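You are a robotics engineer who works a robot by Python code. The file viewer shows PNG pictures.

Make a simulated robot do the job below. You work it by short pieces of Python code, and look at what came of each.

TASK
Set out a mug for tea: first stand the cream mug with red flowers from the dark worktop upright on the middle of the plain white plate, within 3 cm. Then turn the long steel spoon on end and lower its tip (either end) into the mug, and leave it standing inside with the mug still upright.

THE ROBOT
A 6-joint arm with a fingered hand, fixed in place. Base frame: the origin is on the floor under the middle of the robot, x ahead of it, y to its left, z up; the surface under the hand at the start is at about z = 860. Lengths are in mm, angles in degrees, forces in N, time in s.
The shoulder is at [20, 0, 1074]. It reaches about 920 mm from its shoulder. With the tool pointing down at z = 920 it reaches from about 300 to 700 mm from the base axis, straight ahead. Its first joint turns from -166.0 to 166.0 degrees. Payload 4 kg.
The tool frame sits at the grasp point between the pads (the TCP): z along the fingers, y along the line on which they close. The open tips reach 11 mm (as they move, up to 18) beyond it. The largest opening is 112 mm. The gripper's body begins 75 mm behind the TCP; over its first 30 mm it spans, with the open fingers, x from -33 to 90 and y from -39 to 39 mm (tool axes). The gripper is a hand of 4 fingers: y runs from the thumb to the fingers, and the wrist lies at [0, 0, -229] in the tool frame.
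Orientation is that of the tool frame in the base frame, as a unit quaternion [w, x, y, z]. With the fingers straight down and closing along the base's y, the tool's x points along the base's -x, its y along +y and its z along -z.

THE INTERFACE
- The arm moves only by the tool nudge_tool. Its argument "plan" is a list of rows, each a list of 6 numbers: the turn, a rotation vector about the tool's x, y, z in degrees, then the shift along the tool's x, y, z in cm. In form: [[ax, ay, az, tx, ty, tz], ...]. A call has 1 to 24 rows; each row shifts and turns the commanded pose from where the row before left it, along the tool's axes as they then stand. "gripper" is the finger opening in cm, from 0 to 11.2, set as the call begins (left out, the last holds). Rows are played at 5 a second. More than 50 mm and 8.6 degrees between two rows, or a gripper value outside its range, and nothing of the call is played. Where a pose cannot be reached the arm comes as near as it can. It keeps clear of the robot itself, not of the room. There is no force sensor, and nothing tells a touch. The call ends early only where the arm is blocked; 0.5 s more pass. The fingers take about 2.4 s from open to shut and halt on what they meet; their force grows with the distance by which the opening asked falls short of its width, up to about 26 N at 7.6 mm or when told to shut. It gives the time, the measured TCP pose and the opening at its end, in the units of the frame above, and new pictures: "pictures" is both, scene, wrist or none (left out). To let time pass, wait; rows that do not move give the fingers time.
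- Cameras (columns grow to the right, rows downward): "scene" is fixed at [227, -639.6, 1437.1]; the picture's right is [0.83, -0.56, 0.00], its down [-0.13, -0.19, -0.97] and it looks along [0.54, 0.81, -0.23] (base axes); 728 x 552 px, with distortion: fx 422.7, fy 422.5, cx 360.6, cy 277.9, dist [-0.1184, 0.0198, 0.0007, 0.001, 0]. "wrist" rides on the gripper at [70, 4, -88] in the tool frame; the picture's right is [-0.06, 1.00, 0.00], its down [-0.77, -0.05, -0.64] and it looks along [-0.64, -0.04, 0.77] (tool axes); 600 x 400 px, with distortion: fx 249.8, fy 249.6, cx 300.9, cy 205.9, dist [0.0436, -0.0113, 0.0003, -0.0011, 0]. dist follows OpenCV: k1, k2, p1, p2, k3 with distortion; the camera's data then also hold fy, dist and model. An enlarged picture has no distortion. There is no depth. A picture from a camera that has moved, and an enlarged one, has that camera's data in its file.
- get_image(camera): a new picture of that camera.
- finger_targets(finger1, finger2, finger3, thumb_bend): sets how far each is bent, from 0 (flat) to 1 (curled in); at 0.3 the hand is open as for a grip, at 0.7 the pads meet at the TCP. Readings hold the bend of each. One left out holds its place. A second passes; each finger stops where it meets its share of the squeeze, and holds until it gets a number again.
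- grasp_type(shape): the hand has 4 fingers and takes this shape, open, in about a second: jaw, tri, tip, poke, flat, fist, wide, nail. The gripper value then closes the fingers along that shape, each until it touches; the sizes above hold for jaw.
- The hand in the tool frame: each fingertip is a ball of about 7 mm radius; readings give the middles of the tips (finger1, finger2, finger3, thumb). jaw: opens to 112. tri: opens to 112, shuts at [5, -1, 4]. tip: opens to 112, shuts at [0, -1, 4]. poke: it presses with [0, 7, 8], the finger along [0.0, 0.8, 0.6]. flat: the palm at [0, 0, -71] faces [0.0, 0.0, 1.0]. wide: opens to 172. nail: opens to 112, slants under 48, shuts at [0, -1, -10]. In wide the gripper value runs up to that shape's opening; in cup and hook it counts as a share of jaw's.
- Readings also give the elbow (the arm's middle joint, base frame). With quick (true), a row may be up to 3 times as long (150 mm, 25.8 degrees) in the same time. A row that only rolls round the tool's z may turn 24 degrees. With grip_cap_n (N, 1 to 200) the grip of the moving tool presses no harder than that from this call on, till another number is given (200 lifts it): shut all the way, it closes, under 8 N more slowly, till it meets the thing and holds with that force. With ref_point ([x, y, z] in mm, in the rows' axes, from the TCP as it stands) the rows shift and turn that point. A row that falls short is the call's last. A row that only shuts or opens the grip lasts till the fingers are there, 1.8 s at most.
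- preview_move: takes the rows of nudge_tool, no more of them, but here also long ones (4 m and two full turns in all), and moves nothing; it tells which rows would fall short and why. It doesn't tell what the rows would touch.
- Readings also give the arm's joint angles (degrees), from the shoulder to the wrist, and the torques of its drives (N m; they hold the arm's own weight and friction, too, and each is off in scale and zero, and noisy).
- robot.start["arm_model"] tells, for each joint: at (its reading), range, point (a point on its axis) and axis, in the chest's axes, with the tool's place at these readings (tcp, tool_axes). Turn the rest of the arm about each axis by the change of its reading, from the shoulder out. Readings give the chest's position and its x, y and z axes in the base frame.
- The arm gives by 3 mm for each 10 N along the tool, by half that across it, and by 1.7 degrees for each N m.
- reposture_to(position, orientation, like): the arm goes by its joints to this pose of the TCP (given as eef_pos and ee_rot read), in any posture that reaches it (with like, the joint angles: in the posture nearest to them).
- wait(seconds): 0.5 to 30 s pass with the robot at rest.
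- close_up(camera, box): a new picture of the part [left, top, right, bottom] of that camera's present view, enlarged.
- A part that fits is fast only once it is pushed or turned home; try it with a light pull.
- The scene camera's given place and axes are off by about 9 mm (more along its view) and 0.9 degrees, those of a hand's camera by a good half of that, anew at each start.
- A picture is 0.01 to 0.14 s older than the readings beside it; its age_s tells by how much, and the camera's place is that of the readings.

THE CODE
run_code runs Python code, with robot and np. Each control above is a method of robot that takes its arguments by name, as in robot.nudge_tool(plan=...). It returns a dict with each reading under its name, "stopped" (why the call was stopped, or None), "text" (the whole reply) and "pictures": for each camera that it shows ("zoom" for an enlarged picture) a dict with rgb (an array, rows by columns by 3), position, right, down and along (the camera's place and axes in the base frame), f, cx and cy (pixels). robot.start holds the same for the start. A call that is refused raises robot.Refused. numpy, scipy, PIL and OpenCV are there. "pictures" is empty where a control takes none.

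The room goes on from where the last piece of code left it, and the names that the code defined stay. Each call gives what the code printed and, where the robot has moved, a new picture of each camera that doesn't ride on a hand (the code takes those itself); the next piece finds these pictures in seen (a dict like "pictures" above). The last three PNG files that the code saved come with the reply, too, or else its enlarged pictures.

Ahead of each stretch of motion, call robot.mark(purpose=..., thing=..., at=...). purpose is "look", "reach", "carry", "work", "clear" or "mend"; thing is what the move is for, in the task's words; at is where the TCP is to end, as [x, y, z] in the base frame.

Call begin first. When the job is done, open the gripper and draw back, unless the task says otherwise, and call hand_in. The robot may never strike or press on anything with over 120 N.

Request:
begin()

```text
The code runs in /workdir/runs/start0.
time: 0.0
eef_pos: [470.9, 36.3, 1098.2]
ee_rot: [0.0, -0.001, 1.0, 0.001]
grip_width: 112.0
shape: jaw
bend: [0.3, 0.3, 0.3, 0.3]
fingertips: [[19.2, 62.8, 5.8], [-0.4, 61.2, 5.6], [-18.6, 62.1, 4.2], [-0.5, -64.1, 2.4]]
joint angles: [-4.6, 19.6, 0.0, 96.5, 0.0, 64.0, -85.4]
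joint torques: [0.66, -13.79, 0.18, -6.22, -0.1, 0.06, -0.02]
elbow: [183.9, 11.6, 1430.0]
chest position: [-0.3, 0.0, 1073.4]
chest axes: [[1.0, 0.0, 0.0], [0.0, 1.0, 0.0], [0.0, 0.0, 1.0]]
at 0 s; pictures: scene
```

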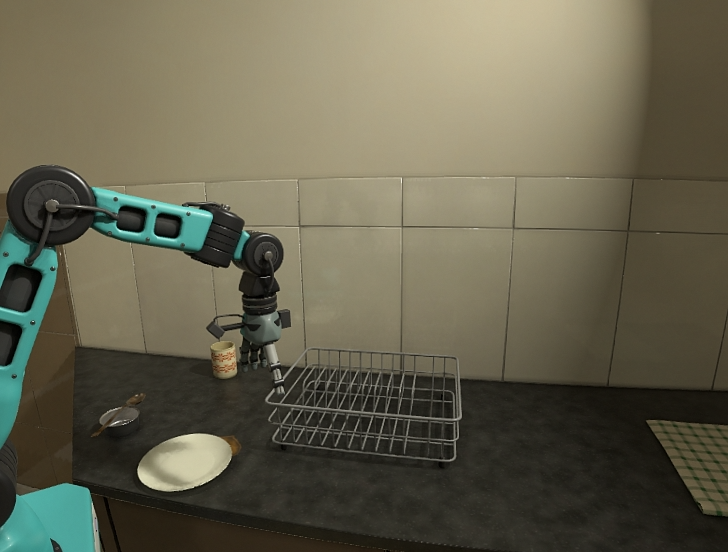

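```python
from PIL import Image
print(robot.start.keys())
print(robot.start['arm_model'])
for k,v in robot.start['pictures'].items():
    print(k,{a:b for a,b in v.items() if a!='rgb'})
w=robot.get_image(camera='wrist')
print(w['text'])
pw=w['pictures']['wrist']
print({a:b for a,b in pw.items() if a!='rgb'})
Image.fromarray(pw['rgb']).resize((1200,800),Image.LANCZOS).save('w0.png')
z=robot.close_up(camera='scene',box=[70,370,270,510])
z1=z['pictures']['zoom']
print({a:b for a,b in z1.items() if a!='rgb'})
Image.fromarray(z1['rgb']).save('z1.png')
z=robot.close_up(camera='scene',box=[180,310,300,400])
z2=z['pictures']['zoom']
Image.fromarray(z2['rgb']).save('z2.png')
```

```text
dict_keys(['stopped', 'text', 'time', 'eef_pos', 'ee_rot', 'grip_width', 'shape', 'bend', 'fingertips', 'joint angles', 'joint torques', 'elbow', 'chest position', 'chest axes', 'pictures', 'arm_model'])
{'at': [-4.59, 19.6, 0.0, 96.47, -0.01, 63.95, -85.4], 'range': [[-164.0, 164.0], [-84.0, 118.0], [0.0, 0.0], [2.0, 147.0], [-84.0, 84.0], [-115.0, 115.0], [-172.0, 172.0]], 'point': [[20.0, 0.0, -164.7], [20.0, 0.0, 0.0], [59.0, 3.1, 109.8], [184.9, 13.2, 353.5], [401.7, 30.7, 288.5], [471.2, 36.3, 254.4], [471.2, 36.3, 184.4]], 'axis': [[0.0, 0.0, -1.0], [-0.0801, 0.9968, 0.0], [0.0, 0.0, 0.0], [-0.0801, 0.9968, 0.0], [-0.4381, -0.0352, -0.8982], [-0.0803, 0.9968, 0.0001], [-0.0005, 0.0001, -1.0]], 'slides': [False, False, False, False, False, False, False], 'tcp': [471.1, 36.3, 25.7], 'tool_axes': [[-1.0, 0.0, 0.0005], [0.0, 1.0, 0.0001], [-0.0005, 0.0001, -1.0]]}
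scene {'position': array([ 227. , -639.6, 1437.1]), 'right': array([ 0.829 , -0.5592,  0.    ]), 'down': array([-0.1277, -0.1892, -0.9736]), 'along': array([ 0.5444,  0.8071, -0.2283]), 'f': 422.7, 'cx': 360.6, 'cy': 277.9, 'fy': 422.5, 'dist': array([-0.1184,  0.0198,  0.0007,  0.001 ,  0.    ]), 'model': 'radial', 'age_s': 0.029}
wrist {'position': array([ 402.1,   40.4, 1188.8]), 'right': array([ 0.0645,  0.9979, -0.0011]), 'down': array([ 0.7659, -0.0488,  0.6411]), 'along': array([ 0.6397, -0.0422, -0.7675]), 'f': 249.8, 'cx': 300.9, 'cy': 205.9, 'fy': 249.6, 'dist': array([ 0.0436, -0.0113,  0.0003, -0.0011,  0.    ]), 'model': 'radial', 'age_s': 0.036}
taken
{'position': array([ 402.1,   40.4, 1188.8]), 'right': array([ 0.0645,  0.9979, -0.0011]), 'down': array([ 0.7659, -0.0488,  0.6411]), 'along': array([ 0.6397, -0.0422, -0.7675]), 'f': 249.8, 'cx': 300.9, 'cy': 205.9, 'fy': 249.6, 'dist': array([ 0.0436, -0.0113,  0.0003, -0.0011,  0.    ]), 'model': 'radial', 'age_s': 0.036}
{'position': array([ 227. , -639.6, 1437.1]), 'right': array([ 0.829 , -0.5592,  0.    ]), 'down': array([-0.1277, -0.1892, -0.9736]), 'along': array([ 0.5444,  0.8071, -0.2283]), 'f': 1338.6, 'cx': 1018.1, 'cy': -278.7, 'age_s': 0.029}
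at 0 s; pictures: w0.png, z1.png, z2.png
```

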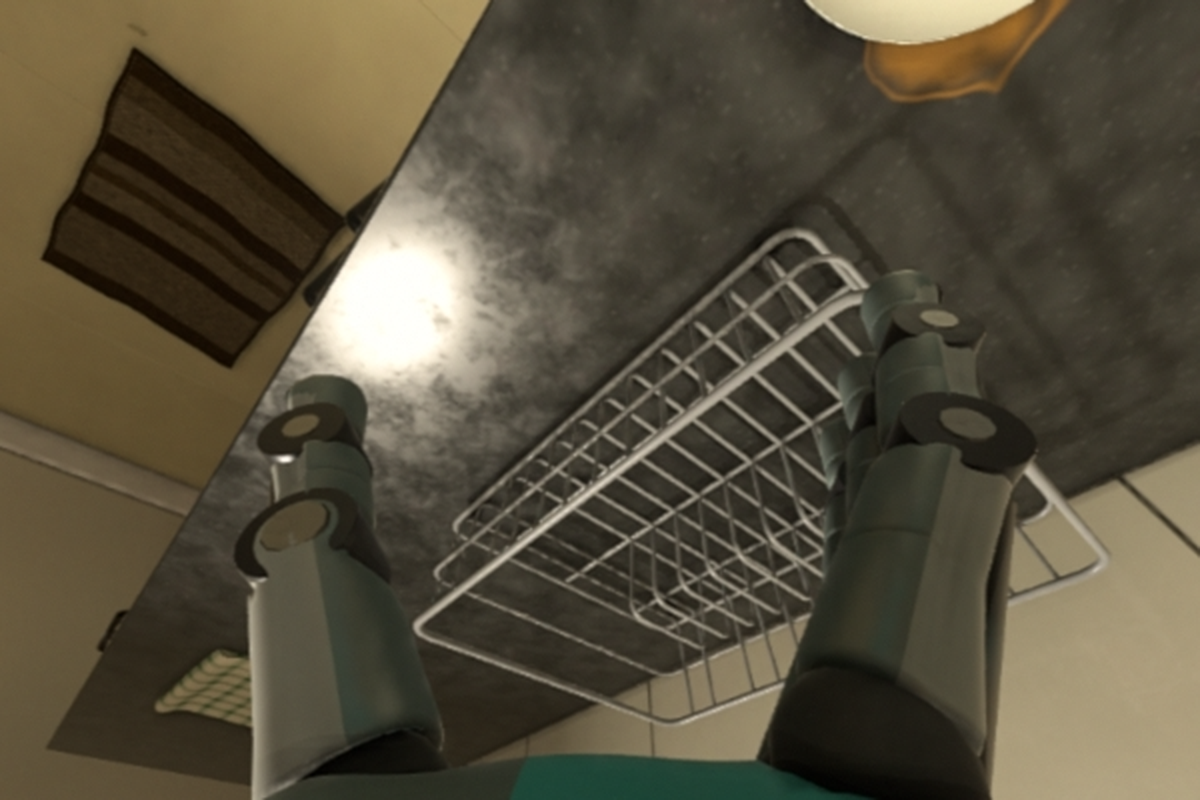

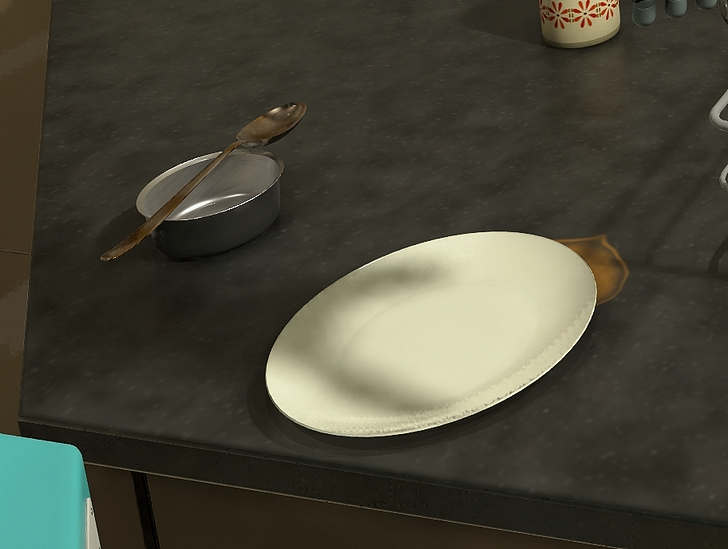

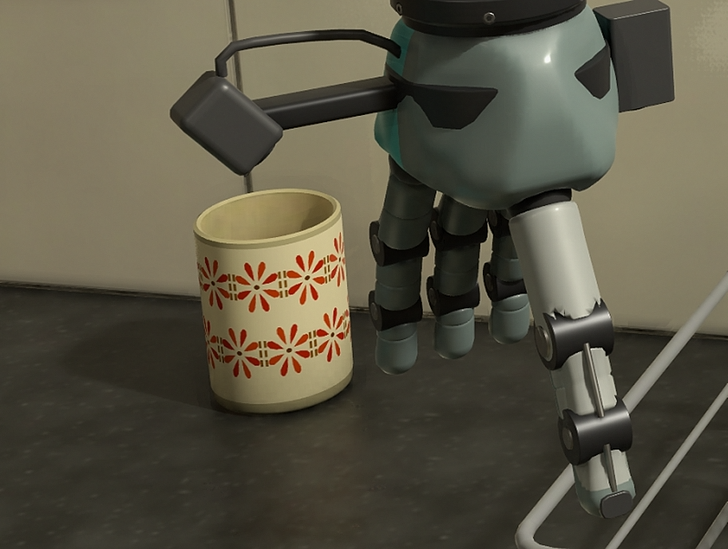

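```python
import cv2
from scipy.spatial.transform import Rotation as Rot
np.set_printoptions(precision=1,suppress=True)
def ray(p,u,v):
    K=np.array([[p['f'],0,p['cx']],[0,p.get('fy',p['f']),p['cy']],[0,0,1.]])
    if p.get('dist') is not None:
        xy=cv2.undistortPointsIter(np.array([[[u,v]]],float),K,np.array(p['dist'],float),None,None,(3,100,1e-9))[0,0]
    else: xy=[(u-K[0,2])/K[0,0],(v-K[1,2])/K[1,1]]
    d=xy[0]*np.array(p['right'])+xy[1]*np.array(p['down'])+np.array(p['along'])
    return d/np.linalg.norm(d)
def onz(p,u,v,z):
    d=ray(p,u,v);o=np.array(p['position']);return o+d*(z-o[2])/d[2]
def proj(p,P):
    P=np.atleast_2d(np.array(P,float))-p['position']
    C=np.stack([P@p['right'],P@p['down'],P@p['along']],1)
    K=np.array([[p['f'],0,p['cx']],[0,p.get('fy',p['f']),p['cy']],[0,0,1.]])
    d=np.array(p['dist'],float) if p.get('dist') is not None else np.zeros(5)
    return cv2.projectPoints(C,np.zeros(3),np.zeros(3),K,d)[0][:,0]
def tri(obs):
    A=np.zeros((3,3));b=np.zeros(3)
    for p,u,v in obs:
        d=ray(p,u,v);M=np.eye(3)-np.outer(d,d);A+=M;b+=M@p['position']
    X=np.linalg.solve(A,b)
    return X,[float(np.linalg.norm(np.cross(ray(p,u,v),X-p['position']))) for p,u,v in obs]
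print('mug base front',onz(z2,283,413,860),'left',onz(z2,213,392,860),'right',onz(z2,353,375,860))
for h in (950,960,970,980):
    print(h,[onz(z2,u,v,h) for u,v in [(195,228),(341,207),(270,189),(270,246)]])
for h in (870,880,890):
    print('plate',h,[onz(z1,u,v,h) for u,v in [(266,375),(597,285),(500,232),(360,436)]])
print('bowl base',onz(z1,200,258,860))
for h in (890,900,910):
    print('spoon',h,[onz(z1,u,v,h) for u,v in [(102,259),(237,144),(305,104)]], 'bowl',[onz(z1,u,v,h) for u,v in [(136,205),(284,166)]])
s0=robot.start['pictures']['scene']
print('edge',onz(s0,75,480,860),onz(s0,380,548,860),onz(s0,76,347,860),onz(s0,600,387,860))
print('rack',onz(s0,283,448,860),onz(s0,442,467,860))
print(proj(z2,[[470.9,36.3-64,1098.2-3],[470.9-19,36.3+63,1098.2-4],[470.9,36.3+63,1098.2-4],[470.9+19,36.3+63,1098.2-4]]))
z=robot.close_up(camera='scene',box=[80,380,170,447]);z3=z['pictures']['zoom'];Image.fromarray(z3['rgb']).save('z3.png')
z=robot.close_up(camera='scene',box=[190,330,265,386]);z4=z['pictures']['zoom'];Image.fromarray(z4['rgb']).save('z4.png')
z=robot.close_up(camera='scene',box=[0,150,500,530]);z5=z['pictures']['zoom'];Image.fromarray(z5['rgb']).save('z5.png')
```

```text
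mug base front [527.9 528.5 860. ] left [504.8 572.2 860. ] right [571. 551. 860.]
950 [array([503.7, 574.6, 950. ]), array([574. , 560.7, 950. ]), array([550.7, 606.4, 950. ]), array([528.6, 530.1, 950. ])]
960 [array([498. , 549.7, 960. ]), array([566.9, 536.1, 960. ]), array([544. , 580.9, 960. ]), array([522.4, 506.1, 960. ])]
970 [array([492.3, 524.8, 970. ]), array([559.8, 511.5, 970. ]), array([537.4, 555.3, 970. ]), array([516.2, 482.1, 970. ])]
980 [array([486.6, 499.8, 980. ]), array([552.6, 486.8, 980. ]), array([530.7, 529.7, 980. ]), array([510. , 458.1, 980. ])]
plate 870 [array([240.1, 189.5, 870. ]), array([431.2, 163. , 870. ]), array([392.3, 260. , 870. ]), array([279., 104., 870.])]
plate 880 [array([239.9, 174.9, 880. ]), array([427.6, 148.8, 880. ]), array([389.4, 244.1, 880. ]), array([278.1,  90.9, 880. ])]
plate 890 [array([239.6, 160.3, 890. ]), array([424. , 134.7, 890. ]), array([386.5, 228.2, 890. ]), array([277.2,  77.8, 890. ])]
bowl base [214.5 361.3 860. ]
spoon 890 [array([161.4, 344.2, 890. ]), array([247.8, 456.8, 890. ]), array([298.6, 495.2, 890. ])] bowl [array([181.7, 404.6, 890. ]), array([273.9, 402.5, 890. ])]
spoon 900 [array([162.6, 326.2, 900. ]), array([247.4, 436.8, 900. ]), array([297.2, 474.5, 900. ])] bowl [array([182.5, 385.5, 900. ]), array([273.1, 383.4, 900. ])]
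spoon 910 [array([163.8, 308.3, 910. ]), array([247. , 416.7, 910. ]), array([295.9, 453.7, 910. ])] bowl [array([183.4, 366.5, 910. ]), array([272.2, 364.4, 910. ])]
edge [121.4 239.4 860. ] [ 552.9 -212.2  860. ] [ 122.6 1067.4  860. ] [1403.1 -140.9  860. ]
rack [534.9 125.4 860. ] [ 781.4 -119.4  860. ]
[[594.  461.2]
 [384.4 323.4]
 [440.9 309.5]
 [496.  296.1]]
at 0 s; pictures: z3.png, z4.png, z5.png
```

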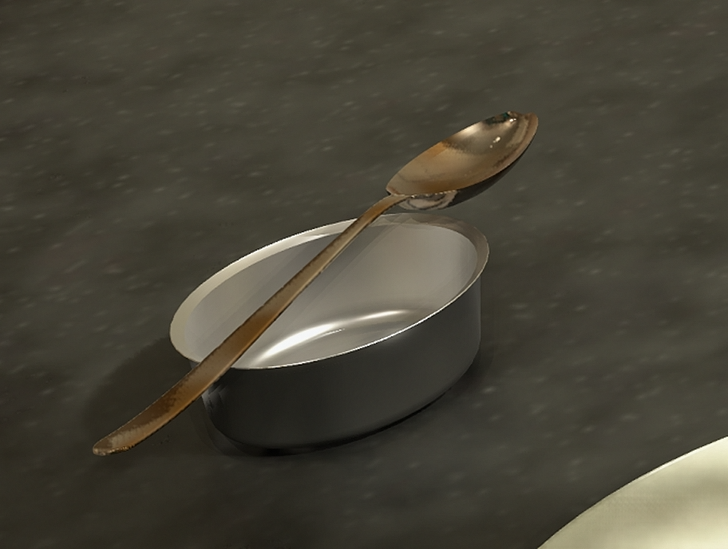

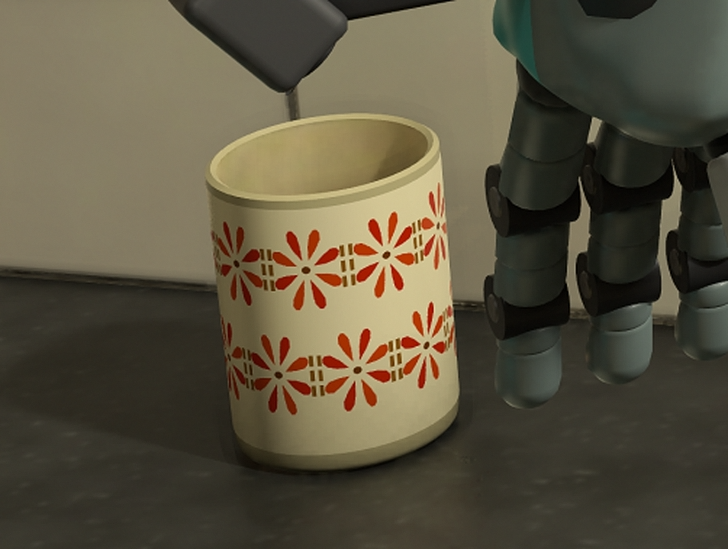

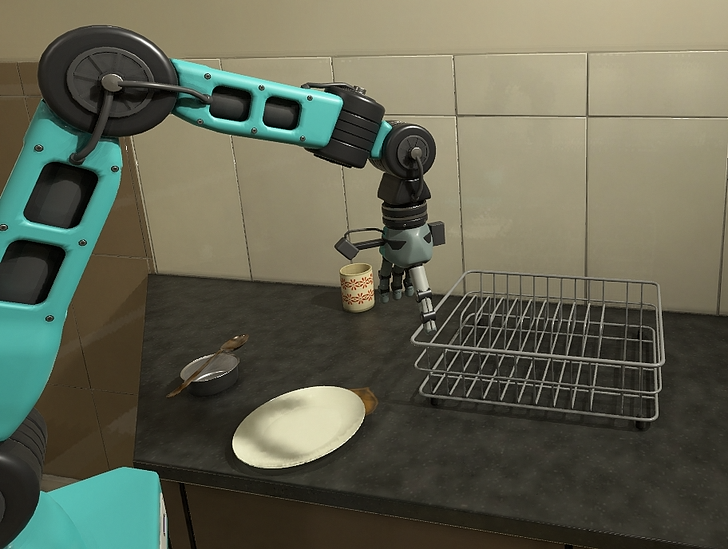

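```python
from scipy.optimize import least_squares
am=robot.start['arm_model']
AT=np.array(am['at']);PT=np.array(am['point'])+[0,0,1073.4];AX=np.array(am['axis']);RNG=np.array(am['range'])
T0=np.eye(4);T0[:3,:3]=np.array(am['tool_axes']).T;T0[:3,3]=np.array(am['tcp'])+[0,0,1073.4]
IDX=[0,1,3,4,5,6]
def fk(q,allj=False):
    T=np.eye(4);pts=[]
    for i,a in zip(IDX,q):
        pts.append((T@np.r_[PT[i],1])[:3])
        R=Rot.from_rotvec(AX[i]/np.linalg.norm(AX[i])*np.radians(a-AT[i])).as_matrix()
        M=np.eye(4);M[:3,:3]=R;M[:3,3]=PT[i]-R@PT[i];T=T@M
    return (T@T0,pts) if allj else T@T0
def ik(p,R,q0):
    def f(q):
        T=fk(q);return np.r_[T[:3,3]-p,200*Rot.from_matrix(T[:3,:3].T@R).as_rotvec()]
    lo,hi=RNG[IDX,0],RNG[IDX,1]
    s=least_squares(f,np.clip(q0,lo+.01,hi-.01),bounds=(lo,hi));return s.x,float(np.linalg.norm(s.fun))
def pose(r):
    q=r['ee_rot'];return np.array(r['eef_pos'],float),Rot.from_quat([q[1],q[2],q[3],q[0]]).as_matrix()
def ori(az,tilt,roll=0):
    # tool tilted from straight down toward azimuth az; roll 0: camera (tool x) on the outer/upper side
    R0=np.array([[1,0,0],[0,-1,0],[0,0,-1.]])
    return Rot.from_euler('z',az,degrees=True).as_matrix()@Rot.from_euler('y',-tilt,degrees=True).as_matrix()@R0@Rot.from_euler('z',roll,degrees=True).as_matrix()
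p0,R0_=pose(robot.start)
tips=np.array([[19,63,4],[0,63,4],[-19,63,4],[0,-64,3]])@R0_.T+p0
cal=[(z4,tips[0],(528,378)),(z4,tips[1],(620,354)),(z2,tips[2],(510,324)),(z2,tips[3],(604,492))]
def fix(p,x):
    q=dict(p);R=Rot.from_rotvec(np.radians(x[:3])).as_matrix()
    for k in('right','down','along'):q[k]=R@p[k]
    q['position']=p['position']+x[3:6];return q
def f(x):
    r=[]
    for p,P,uv in cal: r+=list((proj(fix(p,x),P)[0]-uv)/p['f']*800/1.0)
    return np.r_[r,x[:3]/0.55,x[3:]/6]
s=least_squares(f,np.zeros(6));XS=s.x;print(np.round(XS,2).tolist(),s.fun)
def fitcirc(p,uv,z):
    P=np.array([onz(p,u,v,z)[:2] for u,v in uv])
    s=least_squares(lambda c:np.linalg.norm(P-c[:2],axis=1)-c[2],np.r_[P.mean(0),40]);return s.x,s.fun
Z4=fix(z4,XS);Z1=fix(z1,XS);Z3=fix(z3,XS)
print('base',fitcirc(Z4,[(240,448),(270,466),(320,472),(380,464),(430,446),(457,418)],862))
for h in(950,955,960,965): print(h,fitcirc(Z4,[(206,177),(230,144),(290,120),(350,113),(410,120),(440,143),(410,174),(350,194),(290,202),(230,197)],h))
for h in(875,880,885): print('plate',h,fitcirc(Z1,[(266,375),(597,285),(500,232),(360,436),(330,285),(420,243),(565,247),(560,360),(470,413),(295,420)],h))
for h in(890,895,900): print('bowl',h,fitcirc(Z3,[(170,333),(205,277),(290,236),(420,214),(489,245),(450,303),(350,350),(250,369),(190,359)],h))
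print('bowlbase',fitcirc(Z3,[(215,432),(270,454),(350,441),(430,406),(478,358)],862))
q0=AT[IDX]
for tilt in(35,40,45,50):
    print(tilt,ik([555,600,918],ori(48,tilt),[-48,60,40,0,30,90]),ik([345,195,925],ori(30,tilt),[-30,10,130,0,0,90]))
```

```text
[0.5, -0.08, 0.32, 1.19, -0.85, 3.2] [ 0.1 -0.6 -0.4 -0.2 -0.6  0.5  0.8  0.2  0.9 -0.1  0.6  0.2 -0.1  0.5]
base (array([540. , 592.4,  35.1]), array([ 0.3, -0.4, -0.1, -0. ,  0.5, -0.4]))
950 (array([543. , 611.9,  38.2]), array([-1.1, -1.7,  1.2,  1.1, -0.3, -0.5, -0.7, -0.2,  0.9,  1.3]))
955 (array([539.8, 599.2,  37.8]), array([-1.1, -1.7,  1.2,  1.1, -0.3, -0.5, -0.7, -0.2,  0.9,  1.3]))
960 (array([536.6, 586.4,  37.4]), array([-1.1, -1.7,  1.2,  1.1, -0.3, -0.5, -0.7, -0.2,  0.9,  1.3]))
965 (array([533.4, 573.6,  37. ]), array([-1.1, -1.7,  1.1,  1.1, -0.3, -0.5, -0.7, -0.2,  0.9,  1.2]))
plate 875 (array([334.4, 195.2,  97.5]), array([-0.4,  0.6,  0.4,  1.2, -0.8,  0.5, -0.5, -0.3, -1. ,  0.3]))
plate 880 (array([333.5, 187.8,  96.7]), array([-0.4,  0.6,  0.4,  1.2, -0.8,  0.5, -0.5, -0.3, -1. ,  0.3]))
plate 885 (array([332.5, 180.4,  95.8]), array([-0.4,  0.6,  0.4,  1.2, -0.8,  0.5, -0.5, -0.3, -1. ,  0.3]))
bowl 890 (array([223.3, 434.7,  47.4]), array([-0.7,  0.6, -0.3, -0.2,  0.4, -0.2, -0.5,  0.7,  0.1]))
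bowl 895 (array([223.4, 424.9,  46.9]), array([-0.7,  0.6, -0.3, -0.2,  0.4, -0.2, -0.5,  0.7,  0.1]))
bowl 900 (array([223.4, 415.2,  46.5]), array([-0.7,  0.6, -0.3, -0.2,  0.4, -0.2, -0.5,  0.7,  0.1]))
bowlbase (array([223.6, 419.5,  39.6]), array([-0.4,  0.8, -0.2, -0.5,  0.3]))
35 (array([-48.4,  69.5,  40.8,   0.3,  34.7,  90.1]), 5.245431608840469e-13) (array([-31.8,  23.4, 147. ,   1.1, -21.2,  91.9]), 20.15803236960281)
40 (array([-48.4,  66.3,  50.4,   0.3,  23.3,  90.2]), 6.020055379250989e-13) (array([-32. ,  24.2, 147. ,   1.4, -24.4,  92.2]), 32.851531959209616)
45 (array([-48.4,  64.4,  57.5,   0.3,  13.1,  90.2]), 2.927610438061066e-13) (array([-32.2,  25.2, 147. ,   1.8, -27.9,  92.6]), 45.390166550108255)
50 (array([-48.4,  63.4,  63.1,   0.3,   3.5,  90.2]), 5.362307644400265e-13) (array([-32.5,  26.4, 147. ,   2.3, -31.8,  93.2]), 57.72454011371654)
at 0 s; pictures: none, as the robot has not moved
```

```python
for tilt in(20,25,28,30,35):
    print('mug',tilt,ik([540,594,922],ori(48.8,tilt),[-48,60,40,0,30,90]))
for tilt in(25,30,35,40):
    for az in(-30,-10,10,31,50,70,90):
        q,e=ik([333,188,930],ori(az,tilt),[-30,10,130,0,0,90]);print(tilt,az,q,round(e,1))
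Zs=[(95,450),(215,365),(385,203),(530,115)]
for h in (900,905,910): print(h,[onz(Z3,u,v,h) for u,v in Zs])
```

```text
mug 20 (array([-48.8,  79.7,  12.5,   0. ,  65. ,  90. ]), 13.38980986338291)
mug 25 (array([-48.8,  79.9,  12.5,   0. ,  62.4,  90. ]), 0.5865823905657381)
mug 28 (array([-48.8,  71.6,  32.4,   0. ,  48. ,  90. ]), 4.1025619426473493e-13)
mug 30 (array([-48.8,  69.2,  38.5,   0. ,  42.3,  90. ]), 5.415204611880344e-13)
mug 35 (array([-48.8,  65.4,  49.3,   0. ,  30.3,  90. ]), 6.862513475383129e-13)
25 -30 [-51.7  25.9 136.5  25.4  12.4 165. ] 0.0
25 -10 [-48.6  23.4 142.3  21.2   0.6 145.8] 0.0
25 10 [-41.8  21.3 146.3  13.   -9.  121.4] 0.0
25 31 [-31.   20.3 147.   -0.  -11.8  90. ] 2.8
25 50 [-21.1  21.1 146.6 -12.   -9.7  61.3] 0.0
25 70 [-13.9  23.1 142.8 -20.5  -0.5  36.3] 0.0
25 90 [-10.5  25.7 137.1 -25.1  11.2  16.7] 0.0
30 -30 [-55.8  27.7 137.7  30.5  10.6 169. ] 0.0
30 -10 [-52.9  24.9 144.8  26.5  -4.  151.4] 0.0
30 10 [-44.7  22.3 147.   16.8 -12.1 125.1] 9.3
30 31 [-31.   20.7 147.   -0.  -14.4  90. ] 15.8
30 50 [-18.4  22.  147.  -15.4 -12.5  57.9] 10.4
30 70 [ -9.6  24.7 145.4 -25.9  -5.3  30.6] 0.0
30 90 [ -6.3  27.4 138.4 -30.2   9.1  12.5] 0.0
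35 -30 [-59.3  29.7 138.3  35.1   9.6 172. ] 2.9
35 -10 [-57.4  27.2 147.   32.3  -7.8 158. ] 0.3
35 10 [-47.8  23.6 147.   21.  -13.9 129.4] 20.7
35 31 [-31.   21.2 147.   -0.  -17.2  90. ] 28.7
35 50 [-15.5  23.2 147.  -19.4 -14.4  54. ] 22.1
35 70 [ -5.2  26.9 147.  -31.6  -8.4  24.4] 2.7
35 90 [ -2.2  29.7 139.6 -35.3   7.6   8. ] 0.0
40 -30 [-61.4  31.3 137.8  38.7  10.2 172. ] 12.6
40 -10 [-61.5  30.1 147.   37.8  -7.9 163.7] 7.4
40 10 [-51.4  25.4 147.   25.9 -15.5 134.5] 31.7
40 31 [-31.   21.9 147.   -0.  -20.2  90. ] 41.6
40 50 [-12.1  24.9 147.  -24.  -16.2  49.1] 33.4
40 70 [ -1.1  29.7 147.  -37.1  -8.7  18.6] 10.3
40 90 [  1.7  32.4 140.5 -40.3   6.5   3.3] 0.0
900 [array([157.3, 351.7, 900. ]), array([189.3, 383.9, 900. ]), array([242.7, 466.8, 900. ]), array([293. , 508.2, 900. ])]
905 [array([157.9, 342.5, 905. ]), array([189.7, 374.5, 905. ]), array([242.5, 456.5, 905. ]), array([292.4, 497.6, 905. ])]
910 [array([158.6, 333.3, 910. ]), array([190., 365., 910.]), array([242.4, 446.3, 910. ]), array([291.8, 486.9, 910. ])]
at 0 s; pictures: none, as the robot has not moved
```

```python
def best(p,R):
    out=[]
    for q0 in ([-30,30,100,0,90,90],[-60,20,120,60,60,0],[0,20,120,-60,60,0],[-60,20,130,60,-30,100],[0,20,130,-60,-30,-100],[-30,30,100,0,90,-90]):
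        q,e=ik(p,R,q0);out.append((round(e,1),q))
    out.sort(key=lambda t:t[0]);return out[0]
for b in(-90,-75,-60,-50):
    for az in(-90,-60,-30,0,30,60,90,120,150):
        print(b,az,best([333,188,1105],ori(az,b)),best([333,188,1000],ori(az,b)))
for a in(0,15,25,35):print('grasp',a,best([205,400,903],ori(49,a)))
```

```text
-90 -90 (32.9, array([  20.3,   35.4,  138.7,  -84. ,   22. , -172. ])) (62.3, array([  17.5,   54.4,  126.3,  -84. ,   26.2, -172. ]))
-90 -60 (62.4, array([  14.1,   39.5,  127.3,  -84. ,   37. , -172. ])) (40.2, array([  11.8,   55.9,  116.7,  -84. ,   40.7, -172. ]))
-90 -30 (114.1, array([   5.5,   41.6,  117. ,  -84. ,   52.3, -172. ])) (79.2, array([   3.6,   56.2,  108. ,  -84. ,   55.6, -172. ]))
-90 0 (109.3, array([-25.6,  43.3,  93.1,  36.5, 115. ,  64.2])) (75.6, array([-25.9,  57.5,  87.8,  42.2, 115. ,  56.3]))
-90 30 (92.9, array([-30.8,  43.6,  91.9,   1.2, 115. ,  89.1])) (53.7, array([-30.8,  57.6,  85.8,   1.5, 115. ,  88.8]))
-90 60 (107.3, array([-36. ,  43.4,  93. , -34.4, 115. , 114.4])) (72.9, array([-35.7,  57.5,  87.6, -39.9, 115. , 121.9]))
-90 90 (117.1, array([-67.3,  42.1, 117. ,  84. ,  53.5,  -5.3])) (79.8, array([-65.8,  57. , 108.7,  84. ,  56.6,  -1.7]))
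-90 120 (65.2, array([-76.2,  40.4, 127.9,  84. ,  37.9,  -4.7])) (31.0, array([-74.8,  58. , 119.4,  84. ,  40.7,   2.2]))
-90 150 (19.0, array([-83.9,  39.5, 143.8,  84. ,  21.8,   5.4])) (0.0, array([-82.9,  60.2, 138.9,  82.1,  21.6,  20.6]))
-75 -90 (4.4, array([  19.6,   29.1,  138.6,  -78.1,   22.4, -172. ])) (46.3, array([  15.5,   42.2,  132.3,  -71.3,   22.4, -172. ]))
-75 -60 (28.7, array([  11.7,   35.7,  120. ,  -84. ,   40.9, -166.1])) (9.5, array([  10.3,   53.1,  112.5,  -83.3,   43.5, -172. ]))
-75 -30 (81.4, array([   2.8,   37.9,  110.1,  -84. ,   56. , -169.9])) (42.1, array([   1.3,   53.3,  102.6,  -84. ,   58.9, -172. ]))
-75 0 (71.0, array([-26.7,  40.9,  88.7,  42.3, 115. ,  63.3])) (39.2, array([-26.9,  55.5,  84.3,  51.7, 115. ,  51.4]))
-75 30 (54.1, array([-30.8,  41.2,  87.1,   1.4, 115. ,  89.1])) (13.8, array([-30.9,  55.7,  81.3,   1.8, 115. ,  88.6]))
-75 60 (69.0, array([-35. ,  40.9,  88.5, -39.9, 115. , 115.3])) (36.1, array([-34.8,  55.5,  84.1, -49.1, 115. , 126.8]))
-75 90 (84.5, array([-64.2,  38. , 109.5,  84. ,  57.1,  -9.6])) (44.6, array([-63. ,  53.5, 102.5,  84. ,  59.8,  -5.6]))
-75 120 (32.4, array([-73.1,  35.9, 119.2,  84. ,  41.8, -13.9])) (0.0, array([-72.2,  52.8, 113.7,  82.1,  43.7,  -4.5]))
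-75 150 (0.0, array([-81.5,  30.2, 137.9,  78.7,  23.5,  -6.7])) (0.0, array([-81. ,  47.1, 140.5,  71.5,  18. ,  13.4]))
-60 -90 (0.0, array([  15.1,   18.5,  135.1,  -67.4,   25.1, -162.7])) (24.2, array([  11.3,   31.4,  137. ,  -58.7,   18.1, -172. ]))
-60 -60 (0.0, array([   8.5,   31.8,  111.6,  -83.3,   47. , -157. ])) (15.6, array([   6.8,   42.6,  114.5,  -70.5,   44.6, -172. ]))
-60 -30 (48.3, array([  -0.1,   34.6,  103.3,  -84. ,   60.6, -165.3])) (6.3, array([  -1.2,   50.4,   97.1,  -84. ,   62.8, -169.2]))
-60 0 (31.6, array([-27.7,  38.8,  85. ,  49.1, 115. ,  60.7])) (4.6, array([-28. ,  53.7,  82.3,  67.2, 115. ,  40. ]))
-60 30 (14.3, array([-30.9,  39.2,  82.7,   1.6, 115. ,  89. ])) (0.0, array([-31.1,  49.6,  84.3,   3.5, 106.1,  87.2]))
-60 60 (29.4, array([-34. ,  38.8,  84.8, -46.3, 115. , 117.8])) (0.8, array([-33.7,  53.8,  81.9, -64.3, 115. , 138.1]))
-60 90 (51.1, array([-61.2,  34.7, 102.8,  84. ,  61.6, -14. ])) (9.1, array([-60.2,  50.5,  96.6,  84. ,  63.7, -10.3]))
-60 120 (2.0, array([-69.9,  32.3, 110.5,  84. ,  47.9, -23.2])) (0.0, array([-69.1,  41.9, 117.2,  67.9,  43.5,  -1.1]))
-60 150 (0.0, array([-76.8,  19.3, 133.6,  68.2,  26.7, -17.3])) (0.0, array([-75.9,  34.6, 140. ,  60.3,  16.5,   3.3]))
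-50 -90 (0.0, array([  10. ,   12.7,  131.5,  -59.5,   28.9, -156. ])) (7.1, array([   7.8,   26.1,  138.7,  -51. ,   16.3, -172. ]))
-50 -60 (0.0, array([   5.6,   25.7,  111.7,  -74.5,   49.7, -158. ])) (17.8, array([  5.5,  33.9, 124.3, -55.6,  38.3, 172. ]))
-50 -30 (26.2, array([  -2.3,   32.8,   98.9,  -84. ,   64.2, -161.9])) (9.0, array([  -3.5,   45.8,   97.3,  -76.3,   64.9, -172. ]))
-50 0 (5.0, array([-28.4,  37.6,  83.1,  55.5, 115. ,  56.7])) (3.6, array([-29.5,  52.2,  82.3,  84. , 112.2,  26.2]))
-50 30 (0.0, array([-31. ,  36. ,  83. ,   2.1, 111. ,  88.7])) (0.0, array([-34.8,  45.2,  88.3,  29.8,  97.3,  63.5]))
-50 60 (2.8, array([-33.4,  37.7,  82.7, -52.3, 115. , 121.6])) (13.2, array([-49. ,  49.6,  87.8,  84. ,  81.1,  -1.5]))
-50 90 (28.8, array([-59.1,  32.9,  98.5,  84. ,  65.1, -17.2])) (0.0, array([-58.1,  44.1,  99.8,  71.3,  64.7,  -1.3]))
-50 120 (0.0, array([-67.1,  26.6, 110.3,  75.9,  50.9, -22.4])) (0.0, array([-65.7,  35.1, 119.2,  58.2,  43. ,   0.5]))
-50 150 (0.0, array([-71.8,  13.6, 130.3,  60.3,  30.4, -23.5])) (0.0, array([-70.7,  27.3, 138.6,  52. ,  17.1,  -4.2]))
grasp 0 (0.0, array([-65.2,  34.9, 114. ,   0. ,  31.1, 106.2]))
grasp 15 (0.0, array([-68.7,  31.1, 126. ,   5.1,   8.7, 108.3]))
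grasp 25 (0.0, array([-71.7,  30.6, 133.4,   9.5,  -7.2, 111.9]))
grasp 35 (0.0, array([-75.8,  32.5, 140. ,  16.4, -23.6, 119.1]))
at 0 s; pictures: none, as the robot has not moved
```

```python
from scipy.spatial.transform import Slerp
last=robot.start
def rows_from(poses,p,R):
    rows=[]
    for p2,R2 in poses:
        rows.append([float(x) for x in np.r_[np.degrees(Rot.from_matrix(R.T@R2).as_rotvec()),R.T@(p2-p)/10]]);p,R=p2,R2
    return rows
def bez(P,t):
    P=[np.array(x,float) for x in P]
    while len(P)>1:P=[a*(1-t)+b*t for a,b in zip(P[:-1],P[1:])]
    return P[0]
def sample(fn,mm=42,deg=7.5,ease=True,nmin=2):
    ts=np.linspace(0,1,401);ps=[fn(t) for t in ts]
    d=[max(np.linalg.norm(b[0]-a[0])/mm,np.degrees(Rot.from_matrix(a[1].T@b[1]).magnitude())/deg) for a,b in zip(ps[:-1],ps[1:])]
    s=np.r_[0,np.cumsum(d)];n=nmin
    while True:
        w=np.ones(n)
        if ease and n>=4:w[0]=.5;w[-1]=.35;w[-2]=.75
        elif ease:w[-1]=.6
        if w.sum()>=s[-1]:break
        n+=1
    return [fn(float(np.interp(x,s,ts))) for x in np.cumsum(w)/w.sum()*s[-1]]
def curve(p,R,ctrl,R2,r0=0,r1=1):
    sl=Slerp([0,1],Rot.from_matrix([R,R2]))
    return lambda t:(bez([p]+list(ctrl),t),sl(np.clip((t-r0)/(r1-r0),0,1)).as_matrix())
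def check(poses,show=True):
    q=np.array(last['joint angles'])[IDX]
    for p,R in poses:
        q,e=ik(p,R,q)
        if show:print(p,q,round(e,1))
def play(poses,**k):
    global last
    p,R=pose(last);rows=rows_from(poses,p,R)
    for i in range(0,len(rows),24):
        last=robot.nudge_tool(plan=rows[i:i+24],**k)
        if last['stopped']:break
    print(last['text']);return last
def save(p,name,sc=2):
    im=Image.fromarray(p['rgb']);im.resize((int(im.width*sc),int(im.height*sc)),Image.LANCZOS).save(name)
p,R=pose(last)
Rm=ori(48.8,30,180)
pre=np.array([481,526,1000.])
ps=sample(curve(p,R,[[440,250,1110],[420,440,1060],pre],Rm))
check(ps)
print(robot.preview_move(plan=rows_from(ps,p,R))['text'])
robot.mark(purpose='reach',thing='cream mug with red flowers',at=[540,594,922])
r=play(ps,pictures='wrist')
w1=r['pictures']['wrist'];save(w1,'w1.png')
```

```text
[ 468.    56.5 1099.1] [ -6.8  18.9  97.5  -0.9  62.6 -84. ] 0.0
[ 462.4   96.9 1099.9] [-11.6  18.   98.8  -1.8  60.3 -81.5] 0.0
[ 457.1  137.4 1099.3] [-16.5  17.7  99.6  -2.1  57.8 -79.4] 0.0
[ 452.3  177.9 1097.2] [-21.5  18.   99.7  -1.9  55.3 -77.8] 0.0
[ 448.1  218.4 1093.7] [-26.4  18.9  99.3  -1.5  52.7 -76.7] 0.0
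[ 444.7  258.8 1088.7] [-31.   20.3  98.3  -0.8  50.  -76. ] 0.0
[ 442.4  299.  1082.1] [-35.3  22.3  96.8   0.   47.2 -76. ] 0.0
[ 441.4  339.  1073.8] [-39.2  24.9  94.7   0.8  44.5 -76.5] 0.0
[ 442.2  378.6 1063.7] [-42.5  28.   92.    1.5  41.7 -77.6] 0.0
[ 445.4  417.5 1051.7] [-45.3  31.6  88.7   1.9  38.8 -79.4] 0.0
[ 451.8  455.2 1037.5] [-47.3  35.7  84.7   2.   35.9 -81.9] 0.0
[ 462.5  490.9 1020.9] [-48.6  40.3  80.1   1.5  33.  -85.3] 0.0
[ 474.2  515.5 1007. ] [-48.8  44.1  76.1   0.6  30.9 -88.4] 0.0
[ 481.  526. 1000.] [-48.8  46.   74.   -0.   30.  -90. ] 0.0
every row is in reach
fingertips at the last pose, as now bent (base frame): [[426.0, 556.0, 987.0], [437.0, 569.0, 996.0], [448.0, 581.0, 1006.0], [531.0, 485.0, 998.0]]
time: 3.4
eef_pos: [483.0, 525.9, 1001.2]
ee_rot: [0.237, -0.399, 0.879, 0.108]
grip_width: 112.0
shape: jaw
bend: [0.3, 0.3, 0.3, 0.3]
fingertips: [[19.2, 62.8, 5.8], [-0.4, 61.2, 5.6], [-18.6, 62.1, 4.2], [-0.5, -64.1, 2.4]]
joint angles: [-48.6, 46.1, 0.0, 73.8, -0.1, 30.1, -90.1]
joint torques: [0.85, -20.38, 0.02, -6.47, -0.13, -0.28, -0.05]
elbow: [224.6, 227.7, 1313.3]
joints allow a turn about the tool's z of: [260.0, -80.0]
chest position: [-0.3, 0.0, 1073.4]
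chest axes: [[1.0, 0.0, 0.0], [0.0, 1.0, 0.0], [0.0, 0.0, 1.0]]
at 3 s; pictures: scene, w1.png
```

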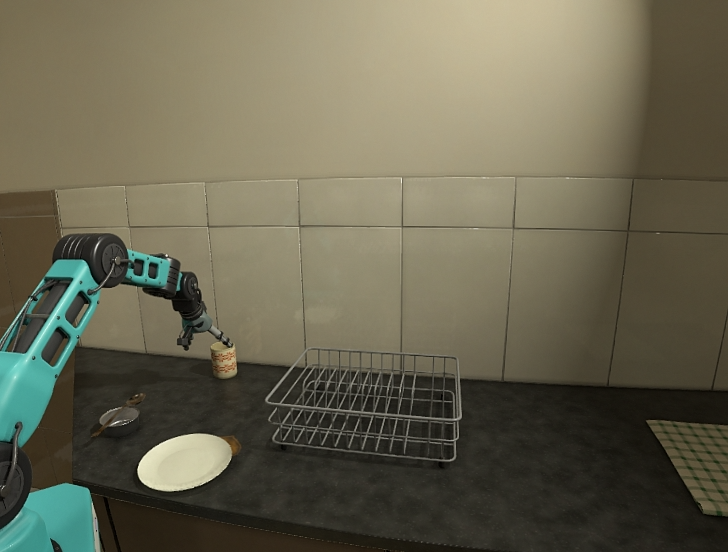

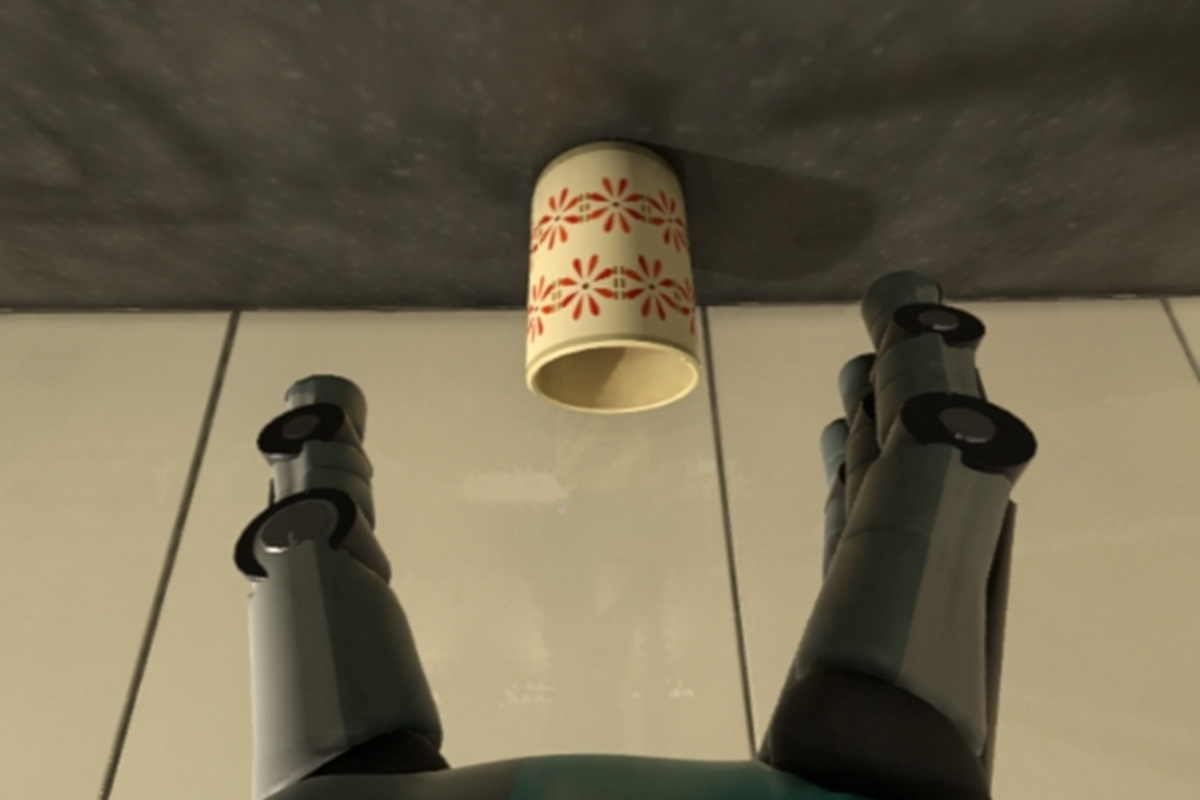

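```python
z=robot.close_up(camera='wrist',box=[200,55,440,215]);wz1=z['pictures']['zoom'];save(wz1,'wz1.png',1.5)
print({a:b for a,b in wz1.items() if a!='rgb'},wz1['rgb'].shape)
rim=[(526,374),(545,350),(580,340),(612,337),(650,341),(685,354),(701,375),(688,396),(655,409),(612,414),(570,409),(538,395)]
rim=[((u+.5)/2-.5,(v+.5)/2-.5) for u,v in rim]
base=[(536,180),(552,158),(580,144),(610,140),(640,144),(665,158),(680,180)]
base=[((u+.5)/2-.5,(v+.5)/2-.5) for u,v in base]
for h in(950,955,957,960):print(h,fitcirc(w1,rim,h))
for h in(860,863,866):print(h,fitcirc(w1,base,h))
z=robot.close_up(camera='scene',box=[160,290,280,380]);z6=z['pictures']['zoom'];save(z6,'z6.png',1.5)
z=robot.close_up(camera='scene',box=[125,415,255,505]);z7=z['pictures']['zoom'];save(z7,'z7.png',1.5)
```

```text
{'position': array([ 410.3,  450.5, 1042.4]), 'right': array([-0.7,  0.7,  0. ]), 'down': array([0.3, 0.2, 0.9]), 'along': array([ 0.6,  0.7, -0.3]), 'f': 625.0, 'cx': 252.9, 'cy': 372.8, 'age_s': 0.016} (396, 600, 3)
950 (array([553.6, 609.4,  42.1]), array([-1.2,  2.4,  2. ,  1.4, -0.6, -2.6, -2.2,  0.9,  2.3,  1.8, -1.3,
       -3. ]))
955 (array([545.8, 600.8,  39.9]), array([-1.1,  2.3,  1.9,  1.3, -0.6, -2.5, -2.1,  0.8,  2.2,  1.7, -1.2,
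       -2.8]))
957 (array([542.7, 597.4,  39. ]), array([-1.1,  2.3,  1.9,  1.3, -0.6, -2.4, -2.1,  0.8,  2.2,  1.7, -1.2,
       -2.7]))
960 (array([538.1, 592.2,  37.6]), array([-1. ,  2.2,  1.8,  1.3, -0.6, -2.3, -2. ,  0.8,  2.1,  1.6, -1.1,
       -2.6]))
860 (array([543.6, 599. ,  37. ]), array([-0.2,  0.3,  0. , -0.3,  0.1,  0. ,  0. ]))
863 (array([541.4, 596.5,  36.4]), array([-0.2,  0.3,  0. , -0.3,  0.1,  0. ,  0. ]))
866 (array([539.2, 594.1,  35.7]), array([-0.2,  0.3,  0. , -0.3,  0.1,  0. ,  0. ]))
at 3 s; pictures: wz1.png, z6.png, z7.png
```

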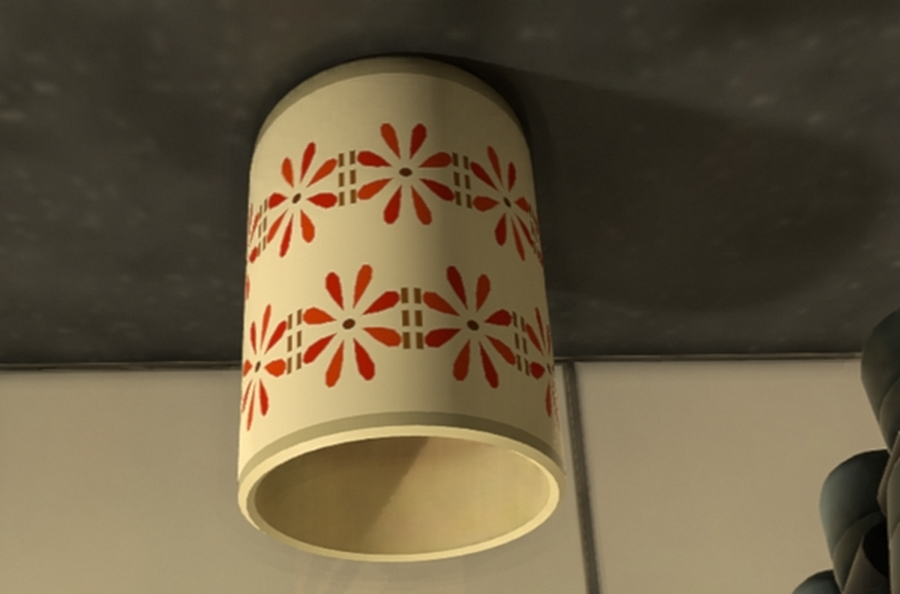

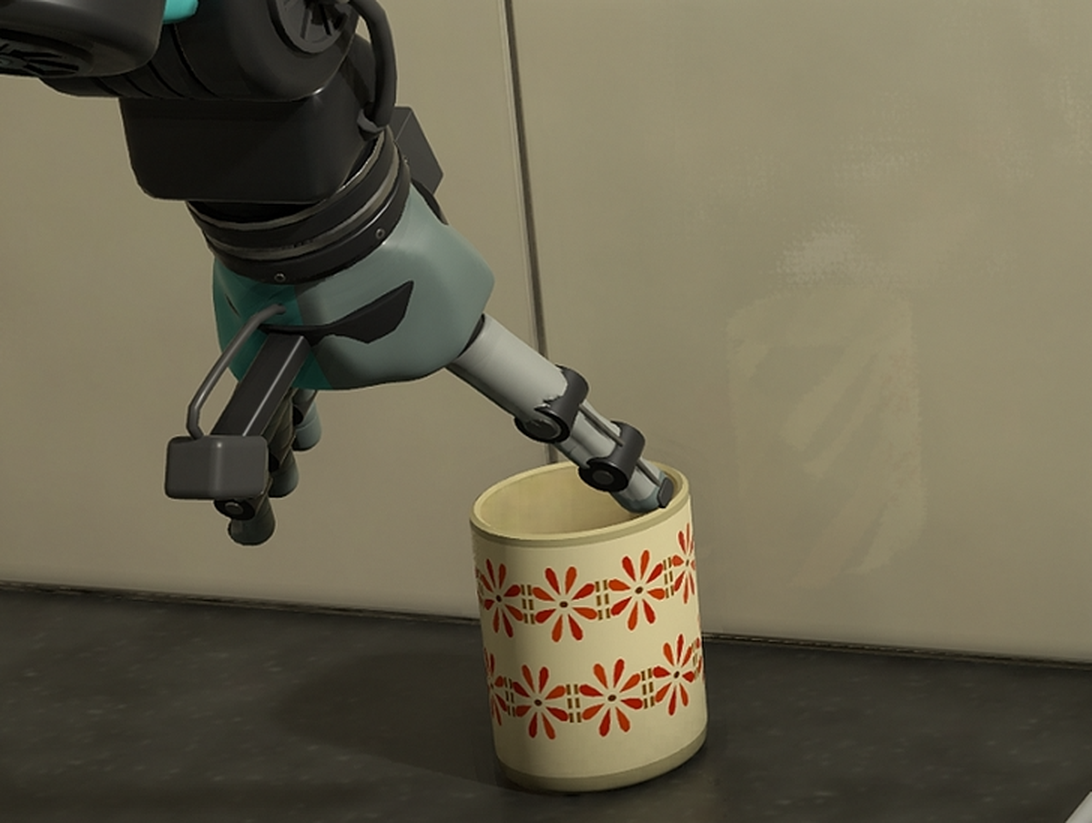

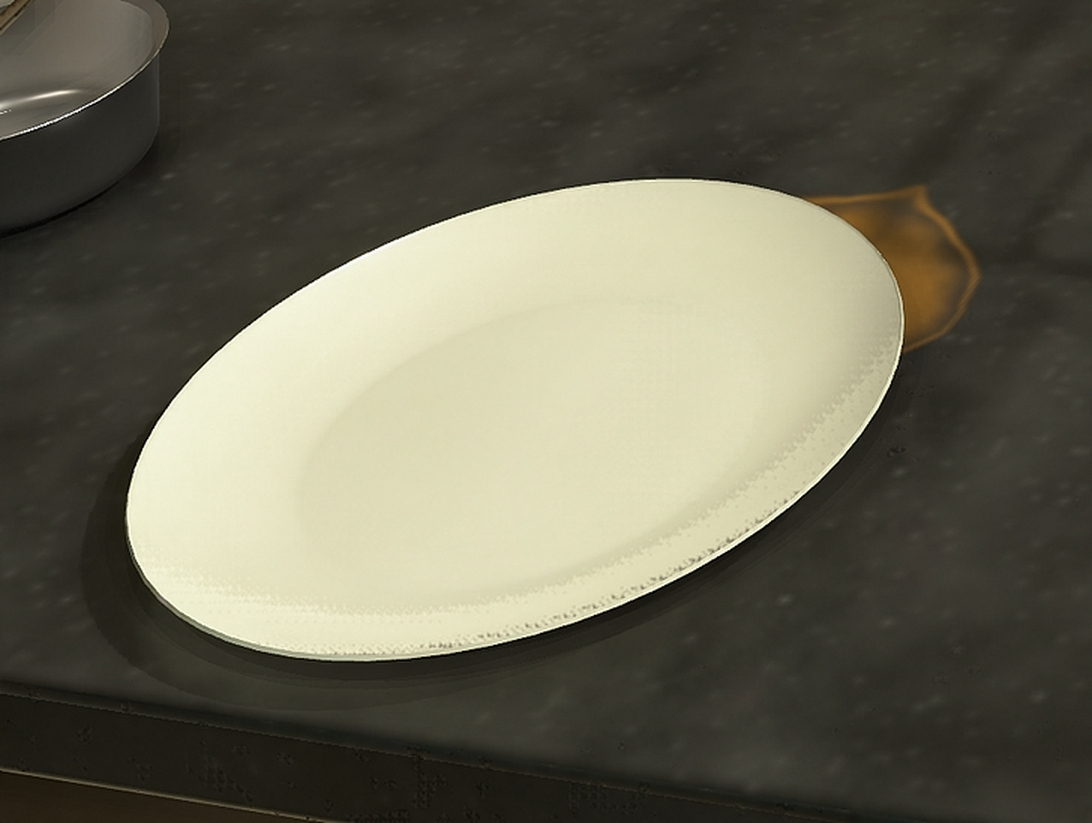

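```python
def un(pts,s):return [((u+.5)/s-.5,(v+.5)/s-.5) for u,v in pts]
Z7=fix(z7,XS)
prim=un([(127,510),(160,410),(260,310),(400,232),(550,188),(680,179),(800,197),(880,252),(904,320),(870,420),(760,527),(620,604),(480,647),(360,659),(240,640),(155,590)],1.5)
pfl=un([(297,480),(330,412),(420,350),(520,312),(620,298),(330,560)],1.5)
wr=un([(806,2),(850,34),(900,43),(960,35),(1030,3)],2)
for h in(872,876,880,884,888):
    c,res=fitcirc(Z7,prim,h)
    print(h,c,np.abs(res).max().round(1),np.array([np.linalg.norm(onz(pw,u,v,h)[:2]-c[:2])-c[2] for u,v in wr]))
for h in(860,863,866,870):print('floor',h,fitcirc(Z7,pfl,h))
p,R=pose(last)
G=np.array([542,596,920.])
ps=sample(curve(p,R,[G-Rm[:,2]*45,G],Rm),mm=28)
check(ps)
r=play(ps,pictures='wrist');w2=r['pictures']['wrist'];save(w2,'w2.png')
z=robot.close_up(camera='scene',box=[170,305,280,388]);save(z['pictures']['zoom'],'z8.png',1.5)
```

```text
872 [334.8 200.5  98.8] 1.4 [2.9 2.8 1.6 1.1 0.3]
876 [334.  194.6  98.1] 1.4 [1.2 2.3 2.2 2.8 2.9]
880 [333.3 188.7  97.5] 1.4 [-0.2  2.   3.   4.6  5.6]
884 [332.5 182.8  96.8] 1.4 [-1.5  1.8  3.9  6.6  8.4]
888 [331.8 176.9  96.1] 1.3 [-2.6  1.9  5.   8.6 11.3]
floor 860 (array([333. , 200.1,  58.3]), array([-0.7,  1.2, -0.4, -0.5,  0.4,  0.1]))
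floor 863 (array([332.5, 195.8,  58. ]), array([-0.7,  1.2, -0.4, -0.5,  0.4,  0.1]))
floor 866 (array([331.9, 191.4,  57.7]), array([-0.7,  1.2, -0.4, -0.5,  0.4,  0.1]))
floor 870 (array([331.2, 185.6,  57.3]), array([-0.7,  1.1, -0.4, -0.5,  0.4,  0.1]))
[490.3 534.7 994.1] [-48.6  48.3  70.5  -0.2  31.1 -90.1] 0.0
[504.5 551.7 978.9] [-48.7  53.   63.4  -0.1  33.4 -90.1] 0.0
[518.  567.8 962.3] [-48.7  58.1  55.6  -0.1  36.2 -90. ] 0.0
[530.5 582.6 943.6] [-48.8  63.6  46.9  -0.   39.4 -90. ] 0.0
[538.7 592.2 927.9] [-48.8  68.1  39.8  -0.   42.  -90. ] 0.0
[542. 596. 920.] [-48.8  70.3  36.4  -0.   43.3 -90. ] 0.0
time: 5.1
eef_pos: [537.9, 595.0, 918.5]
ee_rot: [0.236, -0.398, 0.88, 0.106]
grip_width: 112.0
shape: jaw
bend: [0.3, 0.3, 0.3, 0.3]
fingertips: [[19.2, 62.8, 5.8], [-0.4, 61.2, 5.6], [-18.6, 62.1, 4.2], [-0.5, -64.1, 2.4]]
joint angles: [-48.8, 70.0, 0.0, 37.5, 0.0, 42.6, -89.9]
joint torques: [1.02, -25.3, 0.35, -6.65, -0.1, -0.44, -0.1]
elbow: [266.5, 283.6, 1171.1]
joints allow a turn about the tool's z of: [260.0, -80.0]
chest position: [-0.3, 0.0, 1073.4]
chest axes: [[1.0, 0.0, 0.0], [0.0, 1.0, 0.0], [0.0, 0.0, 1.0]]
at 5 s; pictures: scene, w2.png, z8.png
```

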